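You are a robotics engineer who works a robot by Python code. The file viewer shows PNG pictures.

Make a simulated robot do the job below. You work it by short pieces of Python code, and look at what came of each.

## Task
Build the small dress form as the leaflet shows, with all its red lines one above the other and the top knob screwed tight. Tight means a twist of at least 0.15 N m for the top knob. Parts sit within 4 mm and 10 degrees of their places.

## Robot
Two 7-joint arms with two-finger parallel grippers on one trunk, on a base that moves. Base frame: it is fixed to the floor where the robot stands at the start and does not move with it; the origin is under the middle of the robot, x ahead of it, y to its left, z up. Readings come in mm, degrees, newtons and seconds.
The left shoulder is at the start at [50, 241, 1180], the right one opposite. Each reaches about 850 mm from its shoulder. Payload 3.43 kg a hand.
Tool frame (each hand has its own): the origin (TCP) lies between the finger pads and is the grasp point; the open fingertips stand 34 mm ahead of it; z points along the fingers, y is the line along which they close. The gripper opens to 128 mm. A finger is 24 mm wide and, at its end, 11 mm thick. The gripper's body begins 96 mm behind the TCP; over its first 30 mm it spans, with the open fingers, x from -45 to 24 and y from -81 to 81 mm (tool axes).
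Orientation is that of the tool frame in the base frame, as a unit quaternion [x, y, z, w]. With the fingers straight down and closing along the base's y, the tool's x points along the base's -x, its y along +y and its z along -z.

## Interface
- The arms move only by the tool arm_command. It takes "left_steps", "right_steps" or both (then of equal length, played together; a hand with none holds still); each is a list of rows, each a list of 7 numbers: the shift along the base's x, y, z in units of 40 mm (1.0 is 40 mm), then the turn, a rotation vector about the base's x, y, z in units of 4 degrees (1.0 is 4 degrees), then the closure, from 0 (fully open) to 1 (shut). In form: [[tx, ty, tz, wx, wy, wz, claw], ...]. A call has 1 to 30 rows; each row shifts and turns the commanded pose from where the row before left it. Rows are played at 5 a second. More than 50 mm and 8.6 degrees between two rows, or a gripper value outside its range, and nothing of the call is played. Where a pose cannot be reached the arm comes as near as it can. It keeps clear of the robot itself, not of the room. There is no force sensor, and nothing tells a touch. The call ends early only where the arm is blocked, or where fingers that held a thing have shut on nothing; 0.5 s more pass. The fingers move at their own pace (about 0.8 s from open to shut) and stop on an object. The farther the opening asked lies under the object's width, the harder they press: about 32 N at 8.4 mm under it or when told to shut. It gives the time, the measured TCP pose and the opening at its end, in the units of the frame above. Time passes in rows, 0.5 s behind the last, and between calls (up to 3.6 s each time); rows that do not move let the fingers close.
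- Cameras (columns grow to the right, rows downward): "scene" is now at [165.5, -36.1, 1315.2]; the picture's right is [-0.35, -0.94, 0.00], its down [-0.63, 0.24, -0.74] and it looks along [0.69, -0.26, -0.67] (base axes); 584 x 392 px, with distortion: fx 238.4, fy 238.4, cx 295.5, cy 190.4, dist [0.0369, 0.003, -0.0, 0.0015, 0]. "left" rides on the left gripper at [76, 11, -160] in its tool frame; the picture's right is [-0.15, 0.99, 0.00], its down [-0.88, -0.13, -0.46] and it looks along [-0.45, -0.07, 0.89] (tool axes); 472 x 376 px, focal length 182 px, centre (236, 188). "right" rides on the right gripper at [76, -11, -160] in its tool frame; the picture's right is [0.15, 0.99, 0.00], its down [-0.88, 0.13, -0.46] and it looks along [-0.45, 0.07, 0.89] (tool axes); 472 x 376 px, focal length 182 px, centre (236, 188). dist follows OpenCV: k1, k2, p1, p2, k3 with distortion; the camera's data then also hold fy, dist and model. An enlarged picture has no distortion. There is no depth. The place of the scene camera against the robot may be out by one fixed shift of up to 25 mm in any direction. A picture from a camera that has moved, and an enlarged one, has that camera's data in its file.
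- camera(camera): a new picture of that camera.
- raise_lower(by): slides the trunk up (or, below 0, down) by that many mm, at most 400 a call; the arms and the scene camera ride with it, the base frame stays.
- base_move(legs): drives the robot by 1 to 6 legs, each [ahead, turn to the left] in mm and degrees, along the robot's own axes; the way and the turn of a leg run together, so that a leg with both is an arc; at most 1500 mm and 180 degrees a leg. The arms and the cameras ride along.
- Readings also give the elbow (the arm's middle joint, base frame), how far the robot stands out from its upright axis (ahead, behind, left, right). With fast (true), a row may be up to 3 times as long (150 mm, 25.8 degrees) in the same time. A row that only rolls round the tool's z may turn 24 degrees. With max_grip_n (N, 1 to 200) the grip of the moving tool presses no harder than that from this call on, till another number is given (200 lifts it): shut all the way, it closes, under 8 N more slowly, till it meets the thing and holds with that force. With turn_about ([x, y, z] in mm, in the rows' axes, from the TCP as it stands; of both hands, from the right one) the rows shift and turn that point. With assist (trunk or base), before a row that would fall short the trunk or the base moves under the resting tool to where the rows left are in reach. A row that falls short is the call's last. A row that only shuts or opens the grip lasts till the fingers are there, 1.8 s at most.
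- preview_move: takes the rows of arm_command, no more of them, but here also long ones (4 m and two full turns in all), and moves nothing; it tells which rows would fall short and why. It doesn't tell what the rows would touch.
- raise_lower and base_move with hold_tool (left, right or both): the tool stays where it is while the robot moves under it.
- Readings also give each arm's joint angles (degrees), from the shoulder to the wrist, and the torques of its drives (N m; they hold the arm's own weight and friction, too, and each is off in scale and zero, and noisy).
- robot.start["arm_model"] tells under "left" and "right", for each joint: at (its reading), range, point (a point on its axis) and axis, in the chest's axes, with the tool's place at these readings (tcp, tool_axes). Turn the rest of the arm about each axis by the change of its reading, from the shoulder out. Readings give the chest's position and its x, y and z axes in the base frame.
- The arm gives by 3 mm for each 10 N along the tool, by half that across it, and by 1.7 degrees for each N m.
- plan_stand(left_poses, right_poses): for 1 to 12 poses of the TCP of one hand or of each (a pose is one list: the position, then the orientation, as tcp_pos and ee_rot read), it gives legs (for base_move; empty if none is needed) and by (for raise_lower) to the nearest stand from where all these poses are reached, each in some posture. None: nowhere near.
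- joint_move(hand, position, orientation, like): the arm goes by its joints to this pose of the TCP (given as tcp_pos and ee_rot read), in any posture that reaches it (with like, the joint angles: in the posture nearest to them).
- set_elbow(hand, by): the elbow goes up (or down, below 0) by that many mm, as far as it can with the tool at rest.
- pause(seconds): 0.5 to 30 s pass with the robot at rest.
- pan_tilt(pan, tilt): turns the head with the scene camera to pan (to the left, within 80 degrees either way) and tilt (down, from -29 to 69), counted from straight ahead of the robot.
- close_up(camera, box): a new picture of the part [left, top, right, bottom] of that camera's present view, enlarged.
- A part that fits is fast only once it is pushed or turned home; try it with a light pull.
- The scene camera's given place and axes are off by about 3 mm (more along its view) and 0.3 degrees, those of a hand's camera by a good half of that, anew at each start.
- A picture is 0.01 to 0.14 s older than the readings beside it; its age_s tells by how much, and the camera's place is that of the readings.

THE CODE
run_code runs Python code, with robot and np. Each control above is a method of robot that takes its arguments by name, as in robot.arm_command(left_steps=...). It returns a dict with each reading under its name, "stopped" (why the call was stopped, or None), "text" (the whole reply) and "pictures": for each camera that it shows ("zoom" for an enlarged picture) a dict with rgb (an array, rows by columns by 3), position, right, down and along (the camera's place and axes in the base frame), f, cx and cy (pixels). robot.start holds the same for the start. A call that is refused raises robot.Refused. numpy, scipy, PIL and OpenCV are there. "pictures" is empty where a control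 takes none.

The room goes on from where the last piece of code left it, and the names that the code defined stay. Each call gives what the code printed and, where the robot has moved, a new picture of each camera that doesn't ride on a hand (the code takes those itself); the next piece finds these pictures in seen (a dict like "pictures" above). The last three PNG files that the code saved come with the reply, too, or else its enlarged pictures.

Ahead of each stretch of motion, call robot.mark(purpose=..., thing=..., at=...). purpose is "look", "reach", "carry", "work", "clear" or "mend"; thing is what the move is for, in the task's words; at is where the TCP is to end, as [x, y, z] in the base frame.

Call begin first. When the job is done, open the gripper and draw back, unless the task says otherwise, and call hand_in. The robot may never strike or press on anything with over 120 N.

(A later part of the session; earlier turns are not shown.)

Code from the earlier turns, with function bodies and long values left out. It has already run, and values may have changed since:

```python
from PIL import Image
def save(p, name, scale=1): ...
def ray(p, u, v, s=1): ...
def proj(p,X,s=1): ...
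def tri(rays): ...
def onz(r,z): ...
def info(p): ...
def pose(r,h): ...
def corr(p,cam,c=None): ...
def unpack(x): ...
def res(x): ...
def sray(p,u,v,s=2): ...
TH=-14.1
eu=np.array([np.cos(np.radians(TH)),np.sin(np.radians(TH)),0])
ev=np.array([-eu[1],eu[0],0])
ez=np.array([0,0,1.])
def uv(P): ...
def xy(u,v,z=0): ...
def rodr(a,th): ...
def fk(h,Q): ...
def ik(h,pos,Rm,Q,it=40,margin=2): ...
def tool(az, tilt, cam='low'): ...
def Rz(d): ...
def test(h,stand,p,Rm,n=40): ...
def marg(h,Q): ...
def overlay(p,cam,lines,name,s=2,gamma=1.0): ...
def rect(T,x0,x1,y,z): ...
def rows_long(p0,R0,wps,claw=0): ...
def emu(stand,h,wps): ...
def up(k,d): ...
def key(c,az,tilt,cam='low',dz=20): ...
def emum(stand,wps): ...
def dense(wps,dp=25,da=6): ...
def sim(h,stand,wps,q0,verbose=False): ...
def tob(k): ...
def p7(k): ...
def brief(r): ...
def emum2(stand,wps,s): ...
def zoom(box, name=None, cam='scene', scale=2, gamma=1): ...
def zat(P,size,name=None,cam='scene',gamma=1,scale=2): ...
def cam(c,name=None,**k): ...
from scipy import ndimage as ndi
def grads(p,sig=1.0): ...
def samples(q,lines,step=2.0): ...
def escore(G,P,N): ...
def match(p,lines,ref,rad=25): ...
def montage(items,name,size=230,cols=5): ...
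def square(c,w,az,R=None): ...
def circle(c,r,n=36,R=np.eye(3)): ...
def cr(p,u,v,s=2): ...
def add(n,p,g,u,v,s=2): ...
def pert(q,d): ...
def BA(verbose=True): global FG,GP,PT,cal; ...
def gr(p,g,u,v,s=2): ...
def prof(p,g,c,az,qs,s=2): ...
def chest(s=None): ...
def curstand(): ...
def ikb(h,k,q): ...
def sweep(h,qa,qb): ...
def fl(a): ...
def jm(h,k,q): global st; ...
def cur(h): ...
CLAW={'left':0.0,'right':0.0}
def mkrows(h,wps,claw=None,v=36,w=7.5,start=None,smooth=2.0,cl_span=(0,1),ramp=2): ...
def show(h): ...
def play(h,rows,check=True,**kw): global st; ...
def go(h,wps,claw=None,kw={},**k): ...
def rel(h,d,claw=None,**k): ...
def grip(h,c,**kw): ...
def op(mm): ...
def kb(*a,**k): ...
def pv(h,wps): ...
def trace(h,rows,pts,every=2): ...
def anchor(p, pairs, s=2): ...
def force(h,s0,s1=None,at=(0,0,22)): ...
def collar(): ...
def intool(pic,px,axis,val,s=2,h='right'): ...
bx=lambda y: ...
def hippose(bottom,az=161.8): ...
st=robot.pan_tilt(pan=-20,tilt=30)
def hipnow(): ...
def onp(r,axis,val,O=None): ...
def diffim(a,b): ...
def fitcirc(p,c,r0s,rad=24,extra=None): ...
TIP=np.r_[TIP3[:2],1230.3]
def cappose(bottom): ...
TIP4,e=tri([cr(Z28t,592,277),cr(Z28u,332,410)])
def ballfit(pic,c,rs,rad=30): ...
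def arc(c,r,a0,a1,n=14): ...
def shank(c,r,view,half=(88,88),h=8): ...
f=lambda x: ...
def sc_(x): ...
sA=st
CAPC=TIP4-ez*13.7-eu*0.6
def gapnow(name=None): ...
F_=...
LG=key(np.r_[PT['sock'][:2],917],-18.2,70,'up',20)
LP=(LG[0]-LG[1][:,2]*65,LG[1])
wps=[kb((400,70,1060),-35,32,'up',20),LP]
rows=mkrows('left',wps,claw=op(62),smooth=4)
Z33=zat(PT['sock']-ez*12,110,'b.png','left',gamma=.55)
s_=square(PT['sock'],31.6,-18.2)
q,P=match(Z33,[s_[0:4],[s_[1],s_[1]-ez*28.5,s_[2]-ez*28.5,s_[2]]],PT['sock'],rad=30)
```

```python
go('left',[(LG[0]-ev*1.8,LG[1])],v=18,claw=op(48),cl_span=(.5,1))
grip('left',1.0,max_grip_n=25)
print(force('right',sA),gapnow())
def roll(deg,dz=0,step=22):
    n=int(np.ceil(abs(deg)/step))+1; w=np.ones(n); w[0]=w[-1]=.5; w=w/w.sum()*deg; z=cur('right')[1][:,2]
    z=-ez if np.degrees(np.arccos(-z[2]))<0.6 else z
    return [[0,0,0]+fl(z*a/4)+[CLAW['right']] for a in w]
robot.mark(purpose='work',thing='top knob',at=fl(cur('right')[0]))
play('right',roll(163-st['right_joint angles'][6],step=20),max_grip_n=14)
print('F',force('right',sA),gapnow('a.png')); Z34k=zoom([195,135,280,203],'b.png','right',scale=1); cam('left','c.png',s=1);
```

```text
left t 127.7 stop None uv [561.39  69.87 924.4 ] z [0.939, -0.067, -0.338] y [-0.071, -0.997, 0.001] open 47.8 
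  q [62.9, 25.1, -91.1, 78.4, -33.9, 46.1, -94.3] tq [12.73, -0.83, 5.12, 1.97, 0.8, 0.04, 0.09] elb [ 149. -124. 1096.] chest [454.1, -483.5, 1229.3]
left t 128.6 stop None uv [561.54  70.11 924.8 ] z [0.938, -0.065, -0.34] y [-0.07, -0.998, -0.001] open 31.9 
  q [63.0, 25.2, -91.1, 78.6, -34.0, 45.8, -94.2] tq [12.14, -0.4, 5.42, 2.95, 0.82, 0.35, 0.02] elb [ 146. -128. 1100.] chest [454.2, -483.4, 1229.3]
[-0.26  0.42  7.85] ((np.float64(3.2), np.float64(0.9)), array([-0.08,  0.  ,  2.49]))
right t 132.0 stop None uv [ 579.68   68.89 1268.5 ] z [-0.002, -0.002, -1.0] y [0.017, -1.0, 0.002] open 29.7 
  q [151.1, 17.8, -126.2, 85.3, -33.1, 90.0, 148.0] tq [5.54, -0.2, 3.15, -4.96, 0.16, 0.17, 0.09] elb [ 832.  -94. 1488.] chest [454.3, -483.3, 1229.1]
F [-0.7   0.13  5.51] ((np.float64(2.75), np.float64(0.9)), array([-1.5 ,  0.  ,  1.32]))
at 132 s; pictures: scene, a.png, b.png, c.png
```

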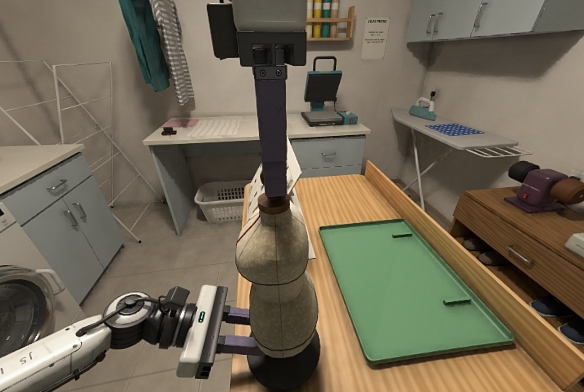

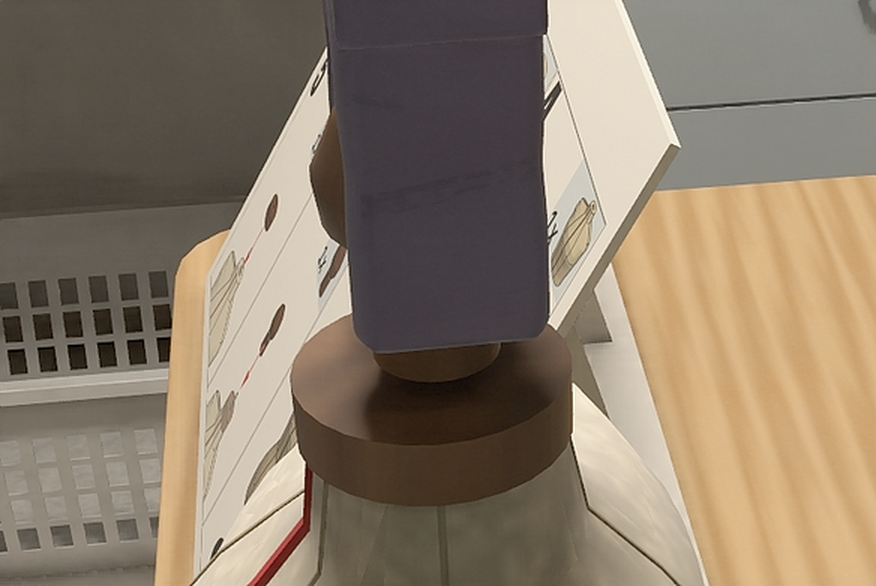

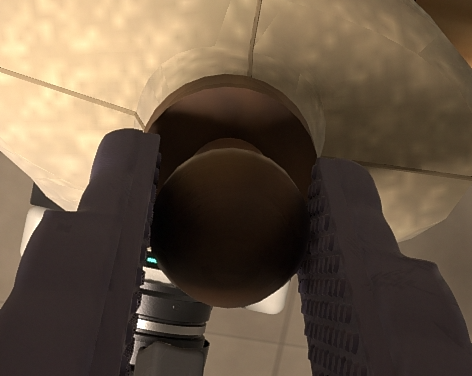

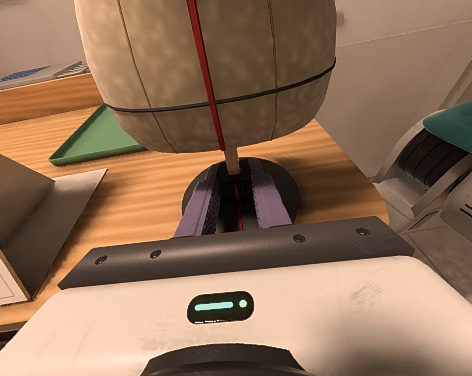

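```python
print([k for k in robot.camera(camera='right')])
def stroke(deg=310,F=12,press=1.0):
    global sOpen,sGrip
    grip('right',op(44))
    play('right',roll(-deg,step=23.5)); sOpen=st
    play('right',[[0,0,0,0,0,0,1.0],[0,0,-press/40,0,0,0,1.0]],check=False,max_grip_n=F); sGrip=st
    g0=gapnow()
    play('right',roll(deg,step=22))
    print('gap before',g0,'after',gapnow('a.png'))
stroke()
Z35k=zoom([195,135,280,203],'b.png','right',scale=1)
```

```text
['stopped', 'text', 'taken', 'pictures']
right t 132.7 stop None uv [ 578.54   68.51 1264.2 ] z [-0.004, -0.002, -1.0] y [0.008, -1.0, 0.002] open 44.7 
  q [151.1, 17.8, -126.4, 85.8, -33.1, 89.5, 148.6] tq [7.09, 0.95, 4.28, -6.95, -0.05, 0.07, 0.04] elb [ 832.  -94. 1488.] chest [454.4, -483.1, 1229.1]
right t 136.1 stop None uv [ 578.96   67.27 1266.6 ] z [-0.004, -0.005, -1.0] y [-0.757, -0.653, 0.006] open 44.7 
  q [127.0, 25.6, -90.5, 85.7, -56.5, 106.9, -144.4] tq [8.35, -0.38, 6.2, -4.44, -0.02, 0.1, 0.07] elb [ 853.  -14. 1404.] chest [454.3, -483.1, 1228.8]
right t 138.4 stop None uv [ 578.93   67.37 1266.5 ] z [0.0, -0.006, -1.0] y [-0.759, -0.652, 0.004] open 29.5 
  q [127.0, 25.4, -90.5, 85.5, -56.6, 107.1, -144.4] tq [8.23, 0.14, 5.25, -3.91, -0.06, 0.15, -0.08] elb [ 852.  -14. 1401.] chest [454.4, -483.2, 1228.8]
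right t 142.6 stop None uv [ 579.2    68.77 1264.1 ] z [-0.002, -0.002, -1.0] y [0.01, -1.0, 0.002] open 29.5 
  q [151.5, 17.7, -127.1, 85.8, -32.7, 89.2, 148.1] tq [7.12, 0.92, 4.55, -7.09, -0.08, 0.09, -0.08] elb [ 832. -101. 1485.] chest [454.3, -483.0, 1228.9]
gap before ((np.float64(2.6), np.float64(0.6)), array([0.01, 0.  , 1.95])) after ((np.float64(1.85), np.float64(0.6)), array([-0.37,  0.  ,  1.95]))
at 143 s; pictures: scene, a.png, b.png
```

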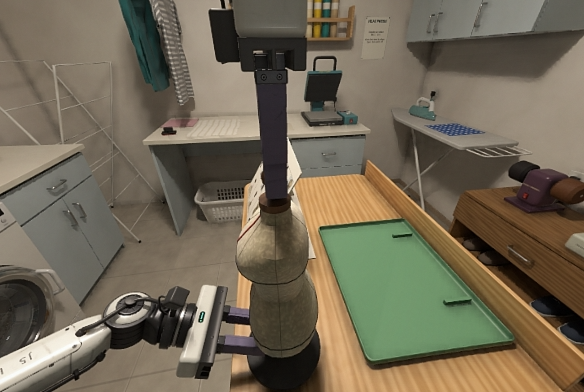

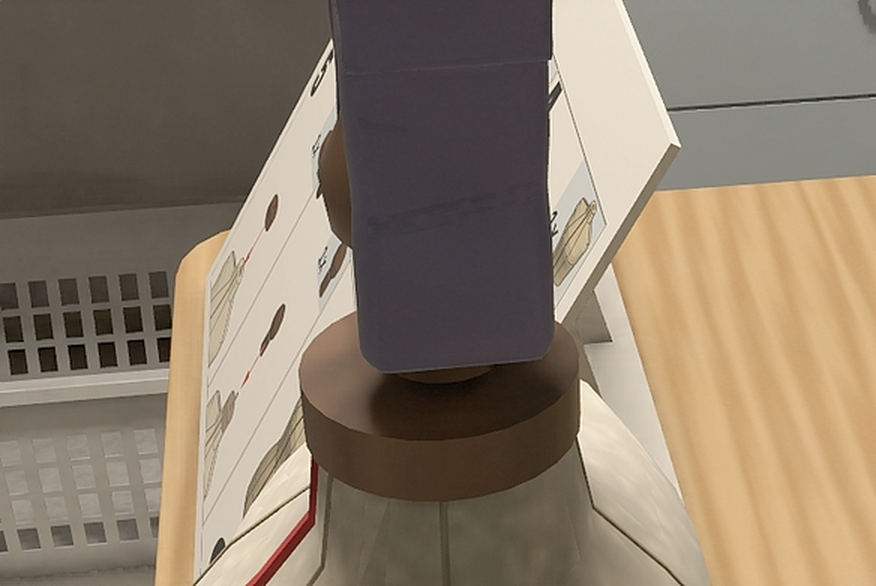

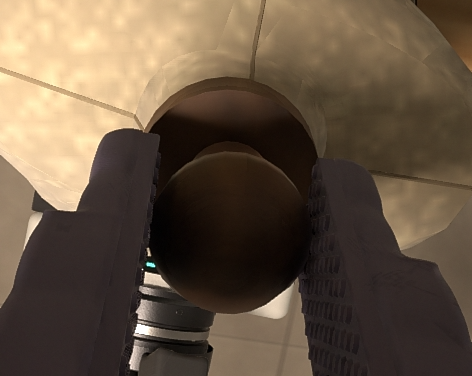

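```python
stroke(press=0.8)
```

```text
right t 143.4 stop None uv [ 579.29   68.8  1264.1 ] z [-0.002, -0.002, -1.0] y [0.01, -1.0, 0.002] open 43.5 
  q [151.5, 17.7, -127.1, 85.8, -32.7, 89.2, 148.1] tq [7.04, 0.56, 4.42, -6.91, -0.03, 0.08, 0.05] elb [ 832. -101. 1485.] chest [454.3, -483.0, 1228.9]
right t 146.8 stop None uv [ 579.78   68.09 1263.  ] z [-0.004, -0.005, -1.0] y [-0.761, -0.648, 0.006] open 43.5 
  q [127.1, 25.7, -90.8, 85.9, -56.4, 106.6, -144.1] tq [8.34, 0.34, 6.61, -3.87, -0.03, 0.14, -0.04] elb [ 852.  -16. 1400.] chest [454.3, -483.0, 1229.1]
right t 148.9 stop None uv [ 579.68   68.07 1263.  ] z [0.0, 0.0, -1.0] y [-0.76, -0.649, 0.0] open 29.7 
  q [127.1, 25.5, -90.8, 86.0, -56.7, 106.7, -144.1] tq [7.93, -0.32, 5.54, -3.39, -0.09, 0.14, -0.04] elb [ 853.  -15. 1404.] chest [454.1, -483.1, 1229.2]
right t 152.7 stop None uv [ 580.94   68.8  1262.9 ] z [0.002, -0.002, -1.0] y [0.006, -1.0, 0.002] open 29.7 
  q [149.9, 18.6, -124.7, 85.9, -34.6, 90.2, 149.9] tq [7.7, 0.16, 4.28, -7.11, 0.06, 0.0, 0.06] elb [ 833.  -88. 1480.] chest [454.4, -483.0, 1229.0]
gap before ((np.float64(1.7), np.float64(0.6)), array([-0.38,  0.  ,  2.12])) after ((np.float64(0.95), np.float64(0.6)), array([-0.48,  0.  ,  2.01]))
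at 153 s; pictures: scene, a.png
```

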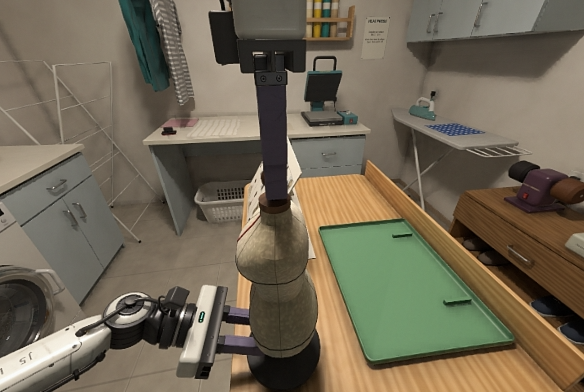

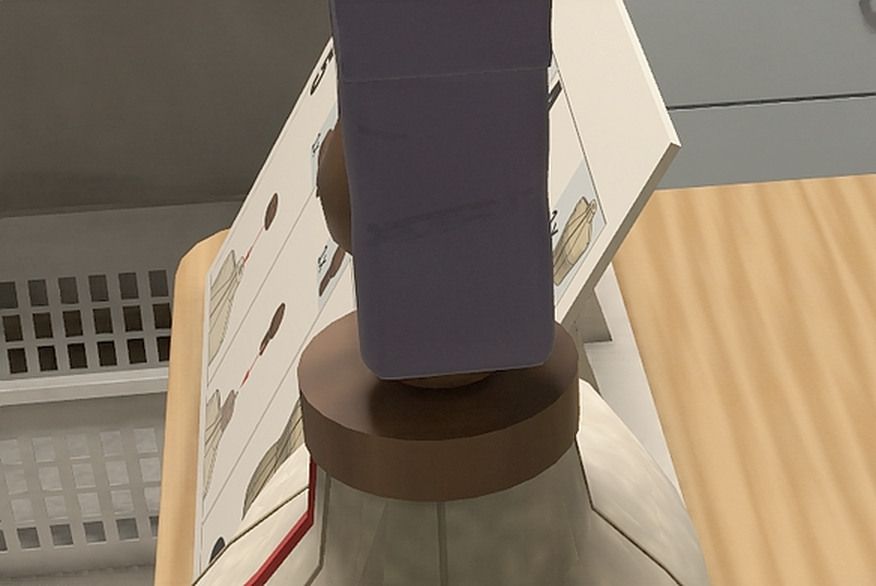

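```python
stroke(press=0.5)
```

```text
right t 153.4 stop None uv [ 580.87   68.68 1263.  ] z [0.002, -0.002, -1.0] y [0.006, -1.0, 0.002] open 43.6 
  q [150.0, 18.6, -124.7, 85.9, -34.6, 90.1, 149.9] tq [7.26, 0.88, 4.29, -6.49, -0.03, 0.09, 0.0] elb [ 833.  -88. 1480.] chest [454.3, -483.0, 1229.0]
right t 157.0 stop None uv [ 581.26   68.36 1264.3 ] z [-0.002, 0.001, -1.0] y [-0.759, -0.651, 0.001] open 43.6 
  q [126.4, 25.7, -89.7, 86.1, -57.3, 107.3, -143.7] tq [8.35, 0.01, 6.34, -3.97, 0.09, 0.02, -0.02] elb [ 854.  -13. 1401.] chest [453.6, -482.3, 1230.0]
right t 159.1 stop None uv [ 580.16   69.84 1264.1 ] z [-0.004, -0.005, -1.0] y [-0.759, -0.652, 0.006] open 30.2 
  q [126.3, 25.6, -89.7, 85.8, -57.2, 107.4, -143.9] tq [7.39, -0.84, 5.78, -3.76, 0.25, 0.09, -0.06] elb [ 853.  -13. 1400.] chest [453.6, -482.4, 1230.0]
right t 162.7 stop None uv [ 580.39   68.14 1263.  ] z [-0.004, 0.001, -1.0] y [0.01, -1.0, -0.002] open 29.8 
  q [150.3, 18.7, -125.0, 86.3, -34.5, 89.8, 149.7] tq [7.4, 0.05, 4.12, -7.08, 0.01, 0.06, 0.01] elb [ 835.  -91. 1486.] chest [453.5, -482.4, 1229.8]
gap before ((np.float64(0.8), np.float64(0.6)), array([-0.49,  0.  ,  2.36])) after ((np.float64(2.3), np.float64(-1.5)), array([-0.95,  0.  ,  1.4 ]))
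at 163 s; pictures: scene, a.png
```

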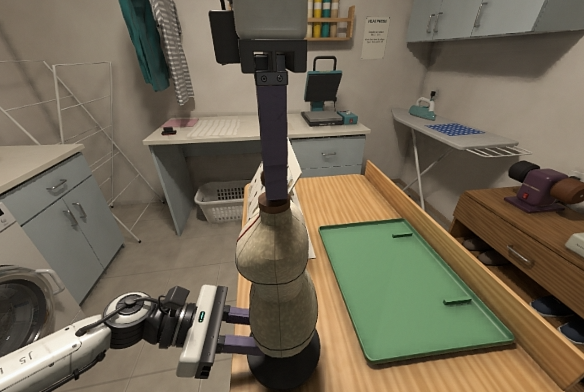

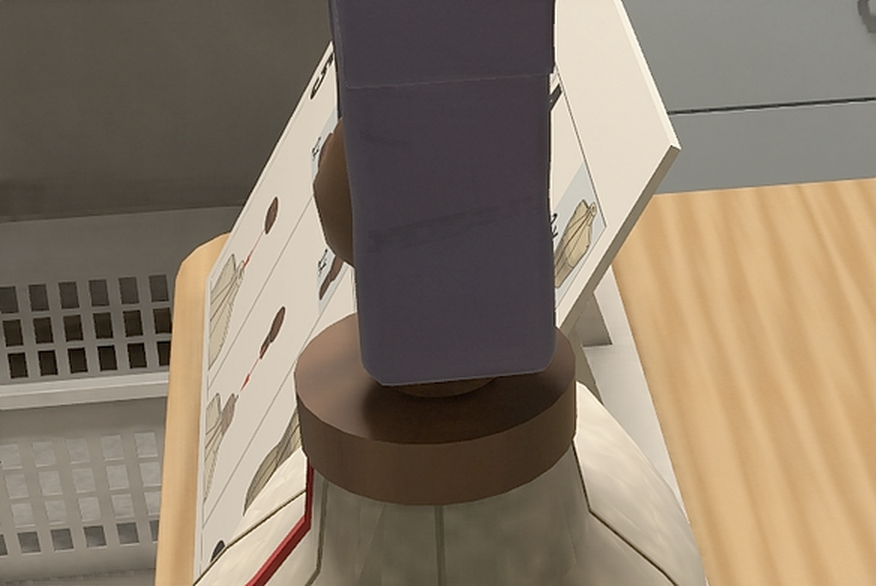

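```python
def ballintool(name=None):
    pic=zoom([195,135,280,203],name,'right',scale=1,gamma=.7); p,R=cur('right'); zt=p[2]-(1271.7-23.9-3.0)
    sc,r_,q,P=ballfit(pic,p+R[:,2]*zt,[15.1]); b=intool(pic,q,2,zt,1); b[2]=0; return b,uv(R@b)
grip('right',op(44)); b1=ballintool()
play('right',roll(-268,step=23.5)); b2=ballintool('b.png')
print(b1,b2,gapnow('a.png'))
```

```text
right t 163.7 stop None uv [ 580.36   68.24 1263.  ] z [-0.004, 0.001, -1.0] y [0.01, -1.0, -0.002] open 43.6 
  q [150.3, 18.7, -125.0, 86.2, -34.4, 89.8, 149.6] tq [6.9, 0.43, 4.46, -6.71, -0.04, 0.05, 0.0] elb [ 835.  -91. 1486.] chest [453.6, -482.3, 1229.8]
right t 166.9 stop None uv [ 580.29   67.71 1264.4 ] z [-0.006, -0.001, -1.0] y [-1.0, 0.031, 0.006] open 43.6 
  q [128.1, 25.8, -92.4, 86.1, -55.7, 105.5, -102.5] tq [8.27, 0.0, 6.8, -4.3, -0.08, 0.08, -0.03] elb [ 854.  -17. 1408.] chest [453.3, -482.5, 1229.5]
(array([ 2.16, -2.49,  0.  ]), array([ 2.13,  2.51, -0.01])) (array([-0.21, -1.65,  0.  ]), array([ 1.65,  0.16, -0.01])) ((np.float64(0.05), np.float64(0.6)), array([ 0.32, -0.  ,  2.39]))
at 167 s; pictures: scene, b.png, a.png
```

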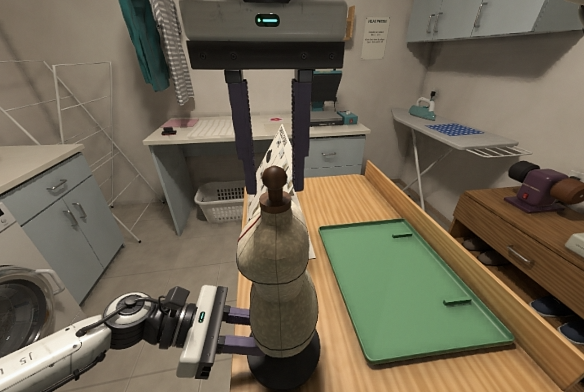

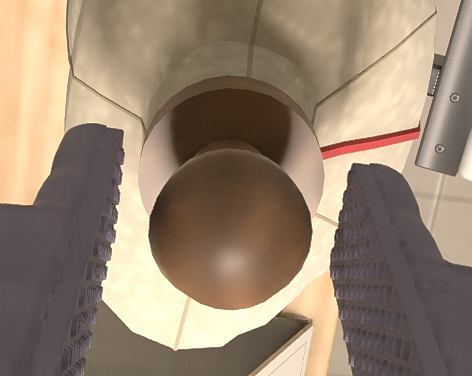

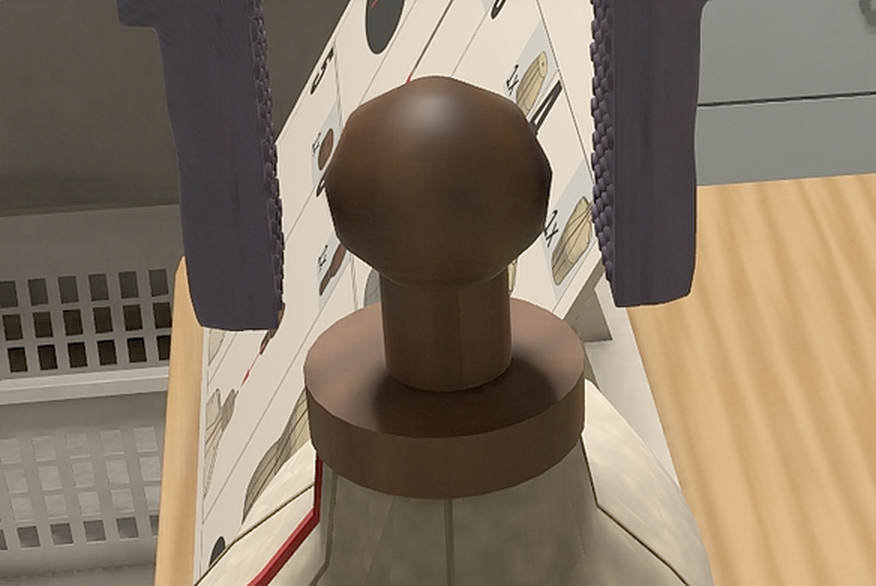

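```python
grip('right',1.0,max_grip_n=16)
Zk0=zoom([205,150,265,200],'b.png','right',scale=1.5,gamma=.6)
tot=0
for i in range(4):
    play('right',roll(40,step=15)); tot+=40
    tq=st['right_joint torques'][6]; print(tot,'tq7',tq,'left',st['left_joint torques'])
    if abs(tq)>0.2: break
gapnow('a.png'); Zk1=zoom([205,150,265,200],'c.png','right',scale=1.5,gamma=.6)
```

```text
right t 168.1 stop None uv [ 580.31   67.61 1264.4 ] z [-0.007, 0.001, -1.0] y [-1.0, 0.028, 0.007] open 29.6 
  q [128.1, 25.8, -92.3, 86.2, -55.8, 105.5, -102.6] tq [8.26, 0.48, 6.42, -4.32, -0.01, 0.07, -0.02] elb [ 854.  -17. 1408.] chest [453.3, -482.4, 1229.5]
right t 169.3 stop None uv [ 580.14   67.46 1264.3 ] z [-0.004, 0.002, -1.0] y [-0.744, 0.668, 0.004] open 29.6 
  q [133.9, 25.2, -100.5, 86.2, -51.0, 101.2, -65.6] tq [8.18, -0.27, 5.96, -4.59, 0.07, 0.06, 0.05] elb [ 856.  -34. 1430.] chest [453.3, -482.4, 1229.2]
40 tq7 0.05 left [12.28, -0.18, 5.28, 1.89, 0.66, 0.23, 0.07]
right t 170.5 stop None uv [ 579.71   67.97 1263.5 ] z [0.003, 0.005, -1.0] y [-0.148, 0.989, 0.004] open 29.6 
  q [138.9, 23.7, -107.8, 86.1, -46.7, 97.8, -29.0] tq [7.61, 0.2, 5.81, -5.43, 0.03, 0.13, -0.08] elb [ 850.  -48. 1446.] chest [453.3, -482.4, 1229.2]
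80 tq7 -0.08 left [12.67, -0.58, 4.82, 2.06, 0.56, 0.18, 0.02]
right t 171.7 stop None uv [ 580.82   67.22 1264.  ] z [0.004, -0.001, -1.0] y [0.525, 0.851, 0.002] open 29.6 
  q [144.1, 22.0, -115.5, 86.2, -41.5, 94.1, 7.2] tq [7.86, -0.16, 5.09, -6.36, 0.03, 0.07, 0.05] elb [ 849.  -68. 1464.] chest [453.3, -482.4, 1229.5]
120 tq7 0.05 left [12.34, -0.08, 5.01, 2.46, 0.61, 0.26, -0.01]
right t 172.8 stop None uv [ 579.85   67.39 1263.  ] z [-0.001, 0.003, -1.0] y [0.95, 0.313, 0.0] open 29.6 
  q [148.3, 19.7, -122.1, 86.3, -36.7, 90.9, 43.8] tq [6.97, -0.14, 4.12, -5.44, 0.07, 0.04, 0.03] elb [ 840.  -84. 1476.] chest [453.2, -482.6, 1229.8]
160 tq7 0.03 left [12.35, -1.22, 4.82, 2.65, 0.52, 0.24, 0.09]
at 173 s; pictures: scene, b.png, a.png, c.png
```

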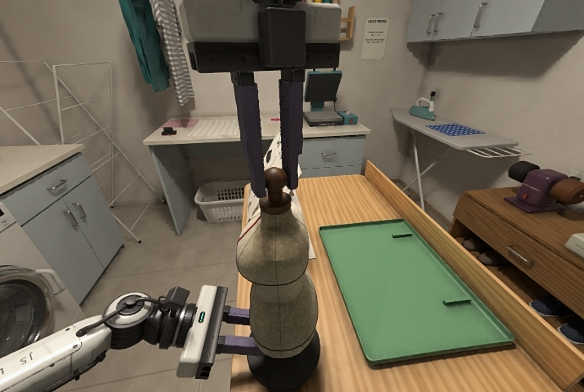

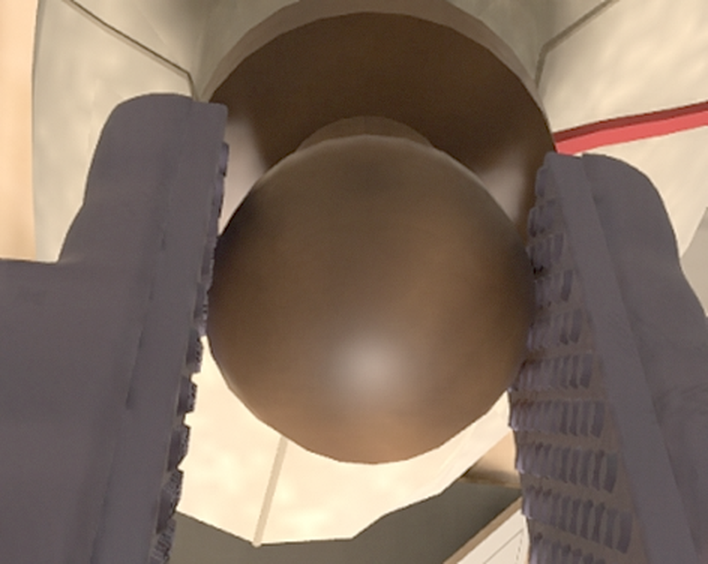

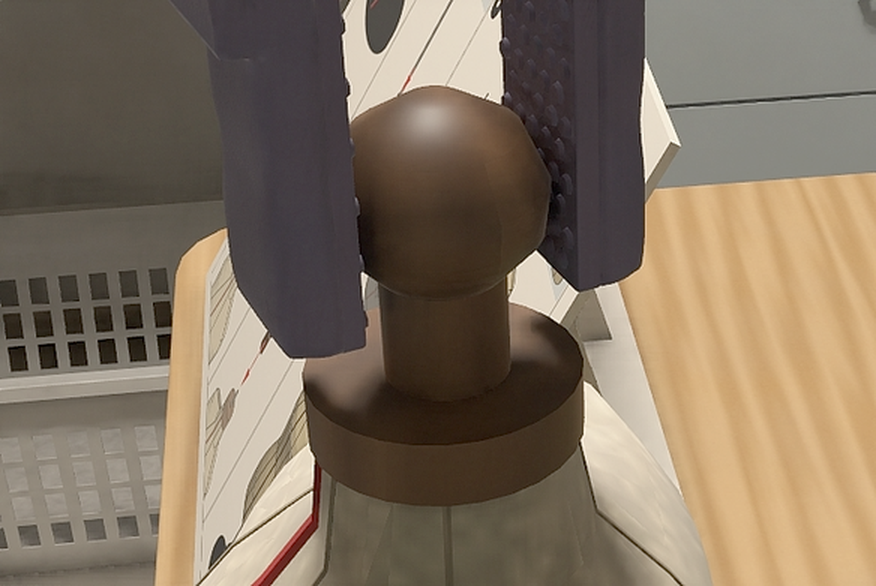

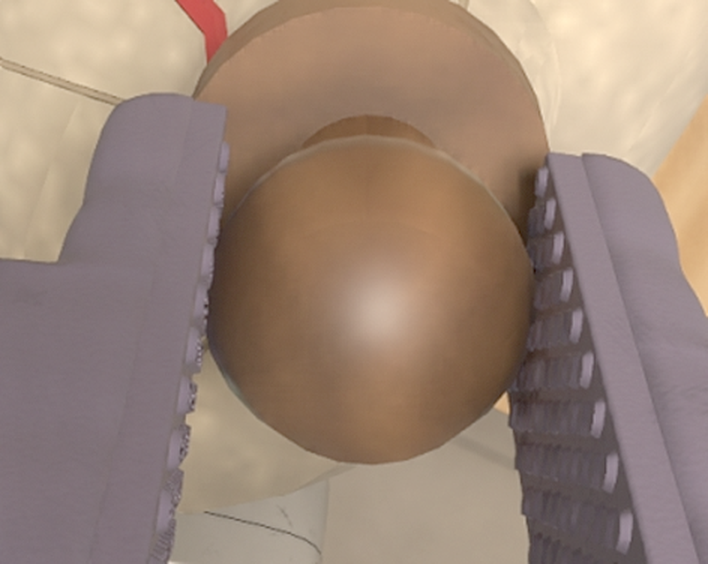

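```python
print(gapnow())
for i in range(3):
    play('right',roll(36,step=15)); tot+=36
    tq=st['right_joint torques'][6]; print(tot,'tq7',tq,'left',st['left_joint torques'])
    if abs(tq)>0.2: break
print(gapnow('a.png')); Zk1=zoom([205,150,265,200],'c.png','right',scale=1.5,gamma=.6)
```

```text
((np.float64(17.45), np.float64(-1.5)), array([0.18, 0.  , 1.21]))
right t 174.0 stop None uv [ 579.9    67.61 1262.9 ] z [-0.001, 0.001, -1.0] y [0.954, -0.301, -0.002] open 29.6 
  q [148.9, 19.5, -122.8, 86.3, -36.1, 90.6, 79.1] tq [7.14, 0.25, 4.58, -6.9, 0.06, 0.19, -0.06] elb [ 839.  -85. 1477.] chest [453.2, -482.4, 1229.3]
196 tq7 -0.06 left [12.07, -0.3, 4.83, 2.73, 0.6, 0.1, -0.02]
right t 175.2 stop None uv [ 579.9    68.02 1263.5 ] z [0.001, 0.003, -1.0] y [0.596, -0.803, -0.002] open 29.6 
  q [149.7, 18.8, -124.1, 86.1, -35.2, 90.2, 114.1] tq [7.84, 1.23, 4.2, -6.21, 0.16, -0.01, 0.16] elb [ 836.  -89. 1484.] chest [454.1, -484.3, 1229.3]
232 tq7 0.16 left [12.4, -0.21, 5.32, 2.45, 0.66, 0.09, 0.06]
right t 176.4 stop None uv [ 580.     67.63 1263.5 ] z [0.001, -0.004, -1.0] y [0.008, -1.0, 0.004] open 29.6 
  q [149.8, 18.7, -124.6, 86.1, -34.7, 90.0, 149.8] tq [7.17, 0.47, 4.34, -7.08, 0.05, 0.23, 0.24] elb [ 834.  -89. 1483.] chest [453.2, -482.6, 1230.5]
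268 tq7 0.24 left [12.58, -0.17, 4.74, 2.45, 0.66, 0.15, 0.08]
((np.float64(2.45), np.float64(-1.5)), array([0.78, 0.  , 1.72]))
at 176 s; pictures: scene, a.png, c.png
```

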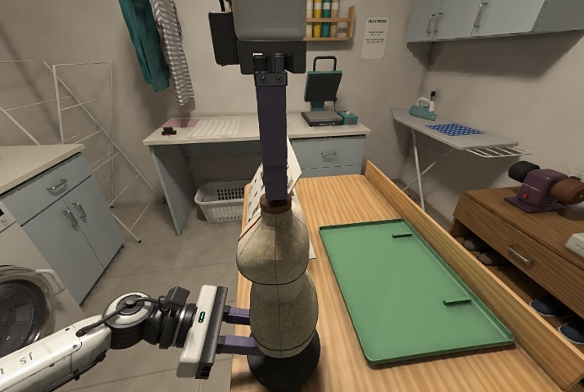

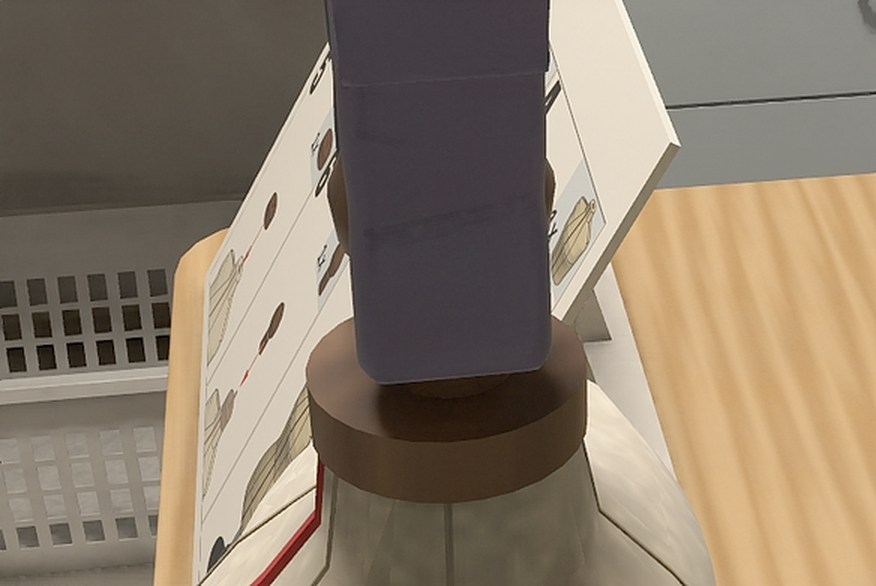

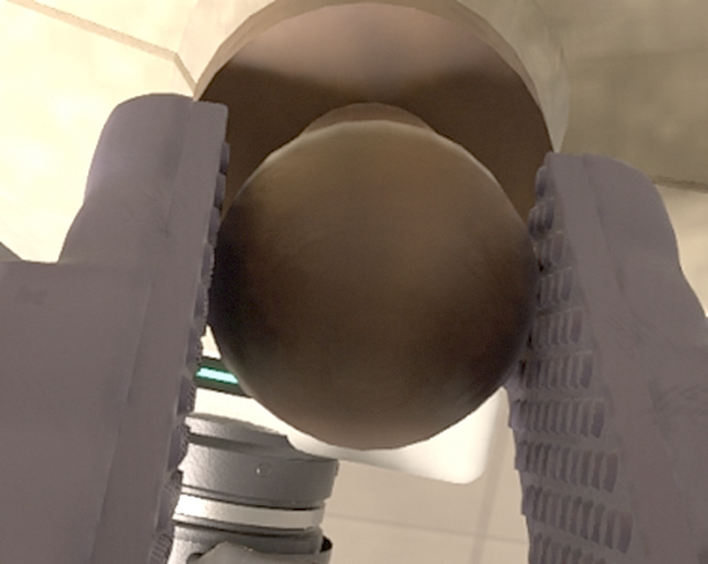

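```python
def tq7(n=4):
    global st
    v=[st['right_joint torques'][6]]
    for i in range(n):
        st=robot.pause(seconds=0.5); v.append(st['right_joint torques'][6])
    return v,round(float(np.mean(v)),3)
print(tq7(3))
play('right',[[0,0,0,0,0,0,1.0]]*2+roll(16,step=6),max_grip_n=27)
print(tq7(4))
print(gapnow('a.png')); Zk2=zoom([205,150,265,200],'c.png','right',scale=1.5,gamma=.6)
```

```text
([0.24, 0.1, 0.13, 0.1], 0.142)
right t 179.3 stop None uv [ 580.31   68.02 1263.4 ] z [-0.002, -0.002, -1.0] y [-0.258, -0.966, 0.002] open 29.3 
  q [151.9, 17.4, -127.9, 86.1, -32.1, 88.6, 163.2] tq [7.45, 0.33, 4.01, -6.4, 0.21, 0.07, 0.38] elb [ 829.  -99. 1489.] chest [453.3, -482.6, 1230.5]
([0.38, 0.31, 0.23, 0.24, 0.19], 0.27)
((np.float64(2.3), np.float64(0.9)), array([0.52, 0.  , 1.91]))
at 181 s; pictures: scene, a.png, c.png
```

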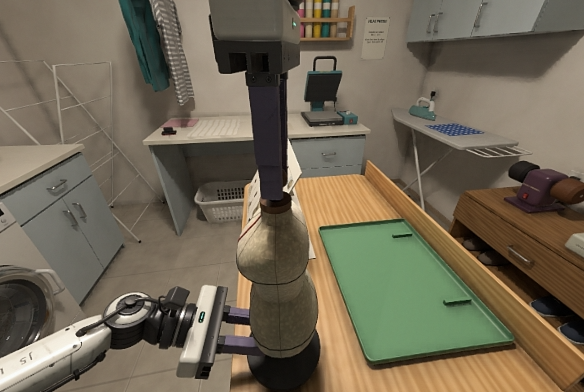

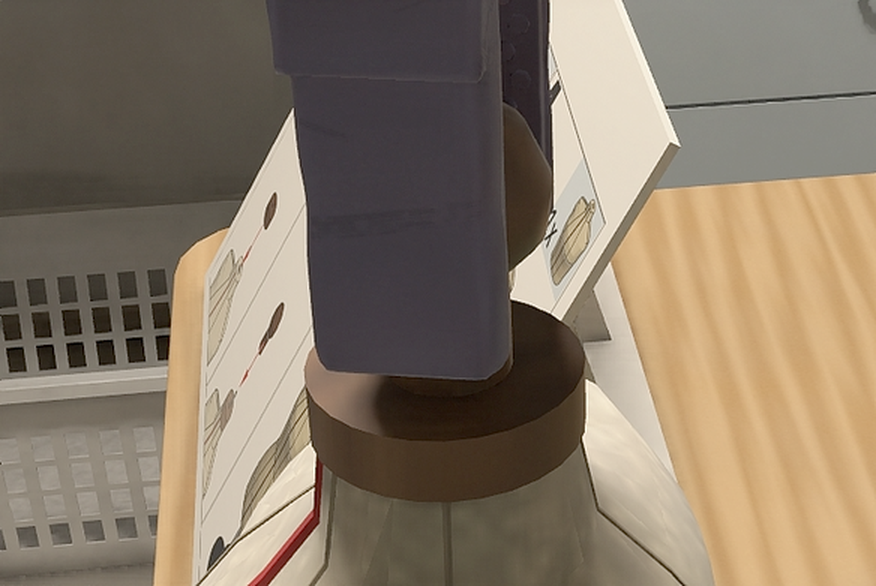

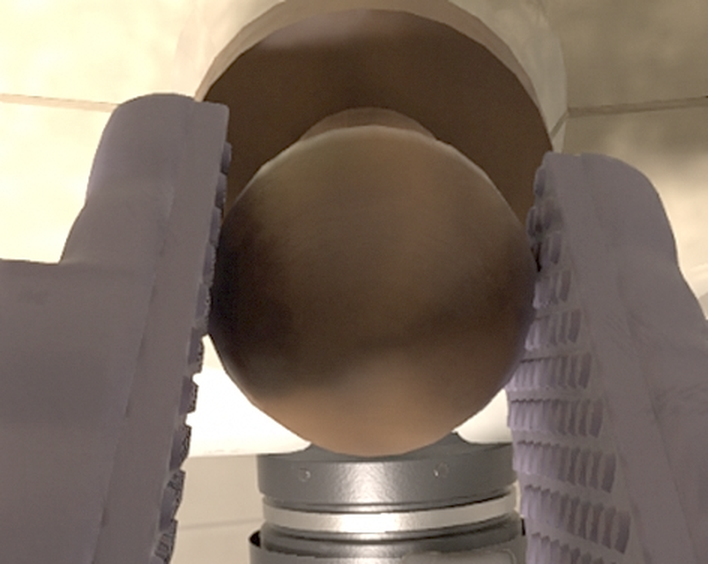

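```python
def enh(p):
    a=p['rgb'].astype(float)[70:320,120:375]; g=np.log(a[...,0]+3); h=ndi.gaussian_filter(g,1.5)-ndi.gaussian_filter(g,14)
    c=ndi.gaussian_filter(np.log(a[...,0]+3)-np.log(a[...,1]+3),2); c=c-np.median(c)
    return np.r_[np.clip(128+h*1500,0,255),np.clip(128+c*700,0,255)].astype(np.uint8)
Image.fromarray(np.concatenate([enh(p) for p in (Zk0,Zk1,Zk2)],1)).resize((1377,900),Image.BICUBIC).save('a.png')
```

```text
at 181 s; pictures: a.png
```

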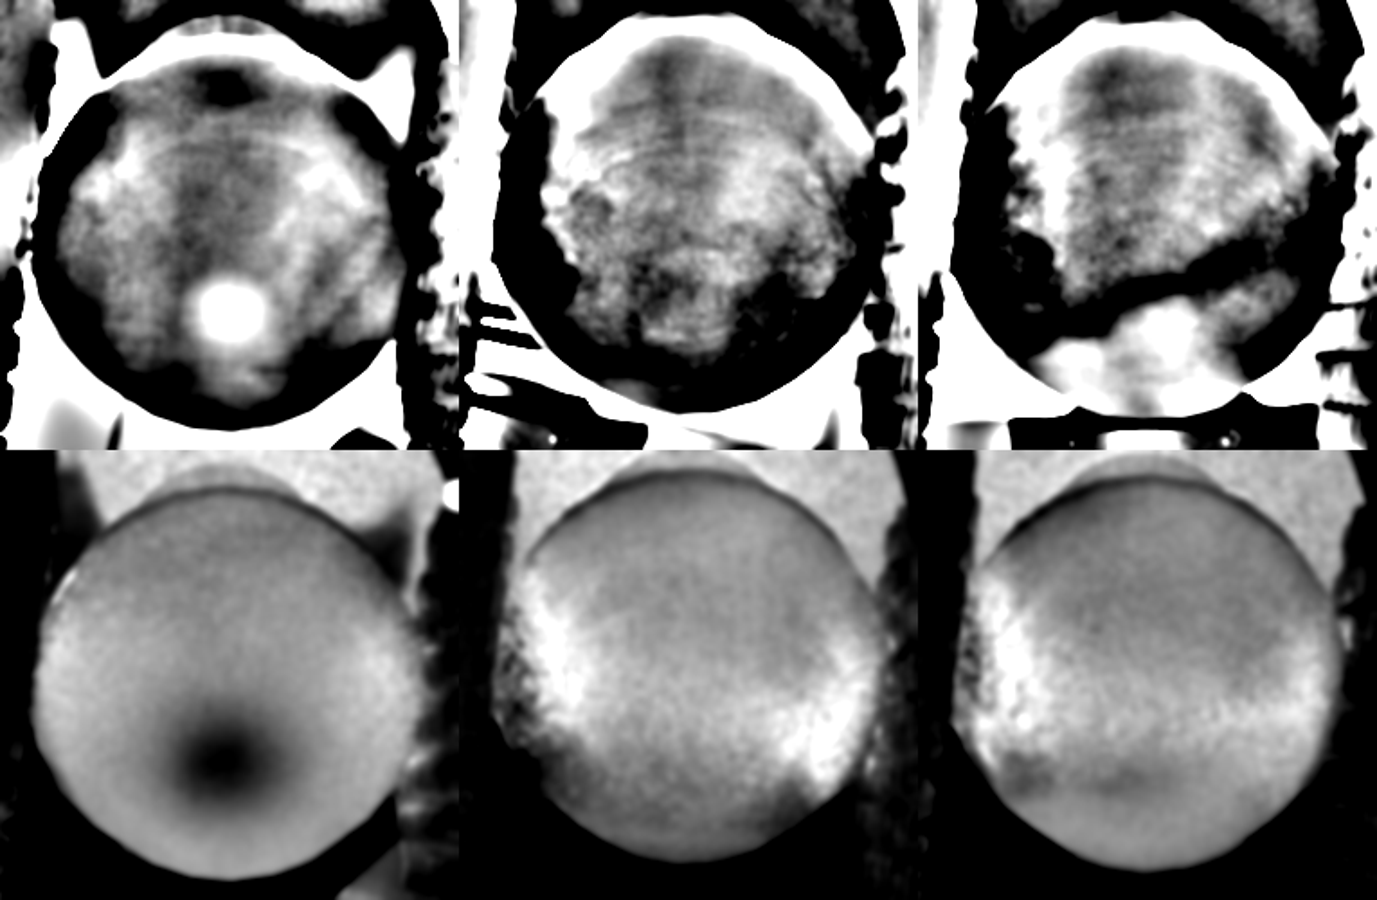

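```python
p,R=cur('right')
end=(xy(760,40,1330),Rz(35)@R)
robot.mark(purpose='clear',thing='top knob',at=fl(end[0]))
grip('right',op(60)); print('tq7 free',st['right_joint torques'][6])
go('right',[up((p,R),65),end],claw=0.0,cl_span=(.5,1),smooth=2,v=28)
p,R=cur('left')
endl=(p-R[:,2]*200+ez*55,R)
robot.mark(purpose='clear',thing='base of the dress form',at=fl(endl[0]))
grip('left',op(64))
go('left',[(p-R[:,2]*95,R),endl],claw=0.0,cl_span=(.6,1),v=26)
cam('left','a.png',gamma=.8); Z40=zat(PT['sock']+ez*180,340,'b.png','scene',gamma=.8); print(gapnow('c.png'))
```

```text
right t 182.1 stop None uv [ 580.43   67.95 1263.4 ] z [-0.004, -0.004, -1.0] y [-0.271, -0.963, 0.005] open 60.3 
  q [151.9, 17.4, -128.1, 86.1, -31.9, 88.6, 163.8] tq [7.36, 0.32, 4.31, -6.96, 0.02, 0.07, 0.04] elb [ 828. -100. 1486.] chest [453.3, -482.6, 1230.5]
tq7 free 0.04
right t 184.7 stop None uv [ 759.02   40.84 1329.9 ] z [0.003, -0.003, -1.0] y [0.337, -0.941, 0.004] open 128.1 
  q [159.9, 45.1, -121.9, 91.9, -43.5, 111.4, 123.4] tq [4.98, -4.21, 4.97, -5.29, -0.03, 0.14, 0.05] elb [ 972. -134. 1442.] chest [453.2, -482.6, 1230.5]
left t 185.4 stop None uv [561.44  70.09 924.6 ] z [0.939, -0.065, -0.339] y [-0.07, -0.998, -0.001] open 64.0 
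  q [63.0, 25.3, -91.1, 78.7, -34.0, 45.8, -94.2] tq [12.28, -1.17, 5.5, 2.15, 0.86, 0.12, 0.04] elb [ 148. -127. 1098.] chest [453.3, -482.6, 1230.5]
left t 188.8 stop None uv [ 374.24   83.48 1047.3 ] z [0.94, -0.06, -0.337] y [-0.064, -0.998, -0.002] open 127.7 
  q [74.2, 46.9, -84.4, 80.1, -27.9, 70.1, -91.5] tq [12.0, 0.28, 5.63, 1.08, 0.95, 0.02, 0.02] elb [  60. -184. 1171.] chest [453.2, -482.6, 1230.6]
((np.float64(17.15), np.float64(-1.5)), array([0.28, 0.  , 2.3 ]))
at 189 s; pictures: scene, a.png, b.png, c.png
```

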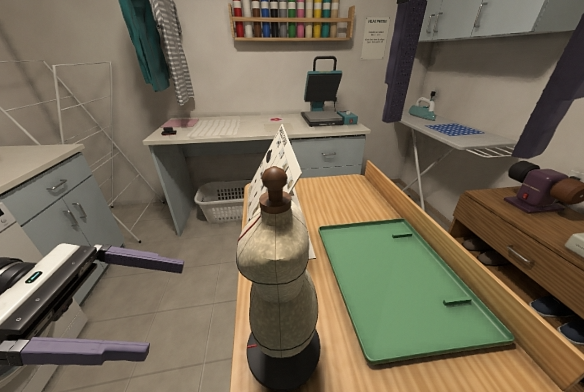

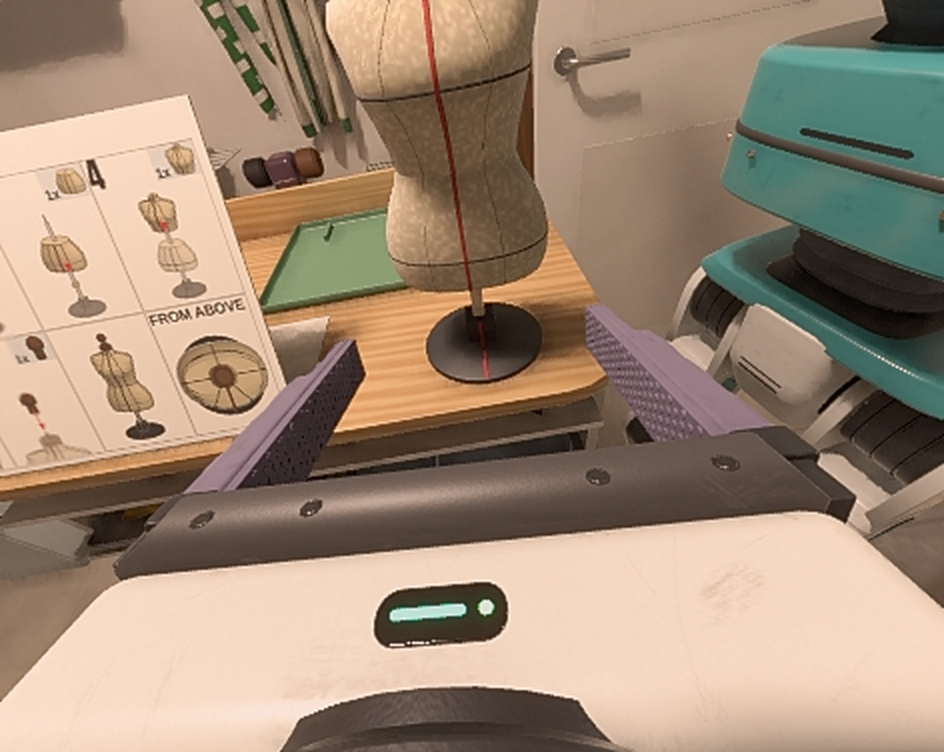

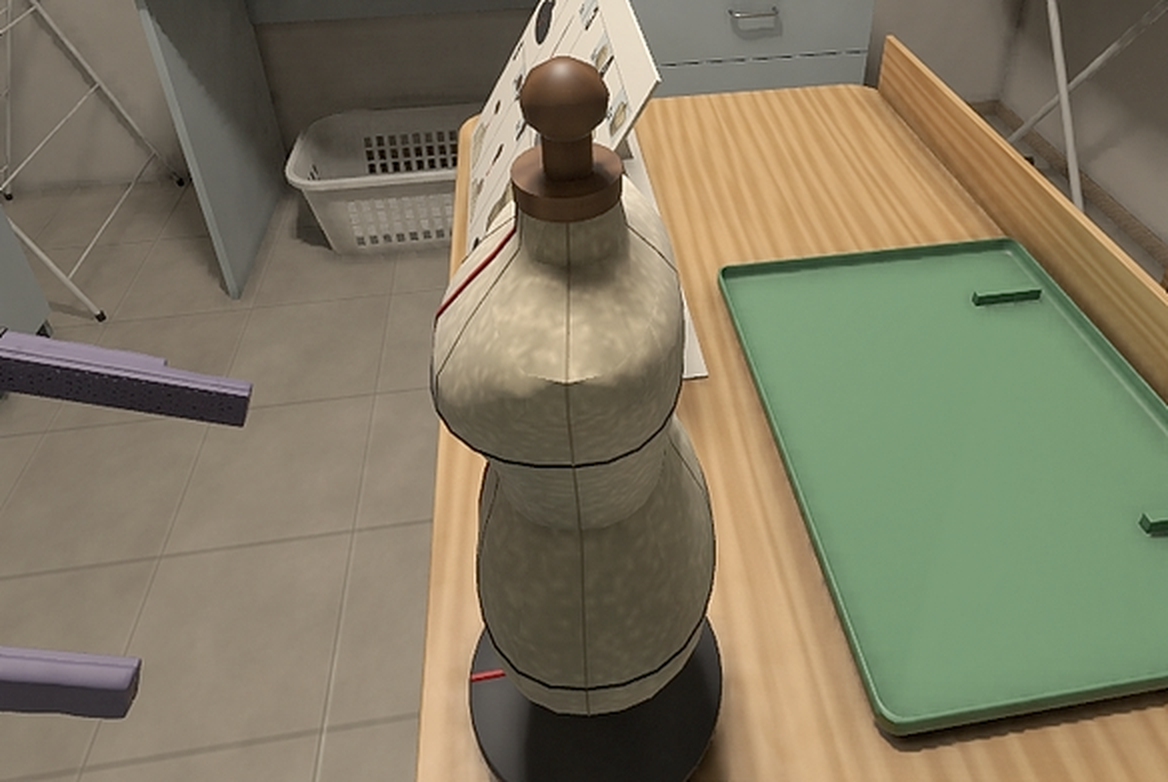

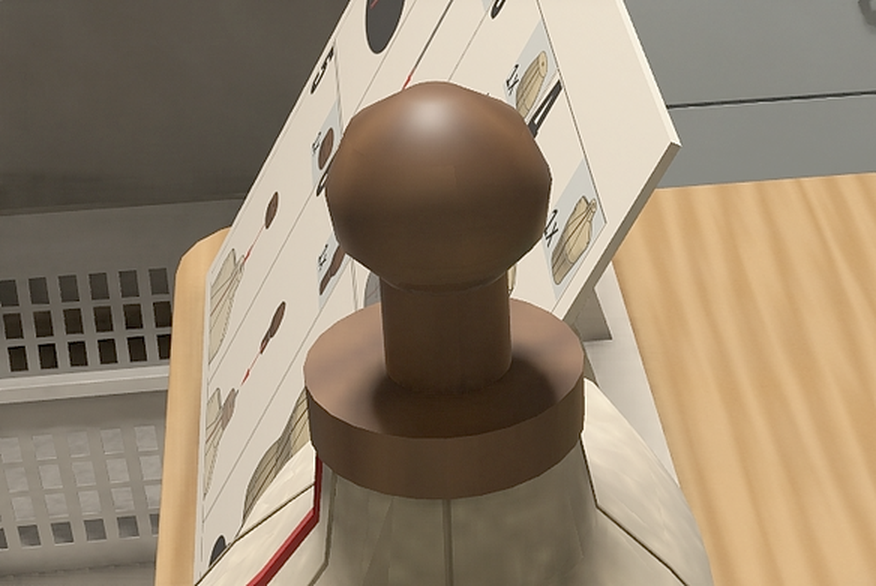

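Request:
hand_in()

```text
Handed in.
```

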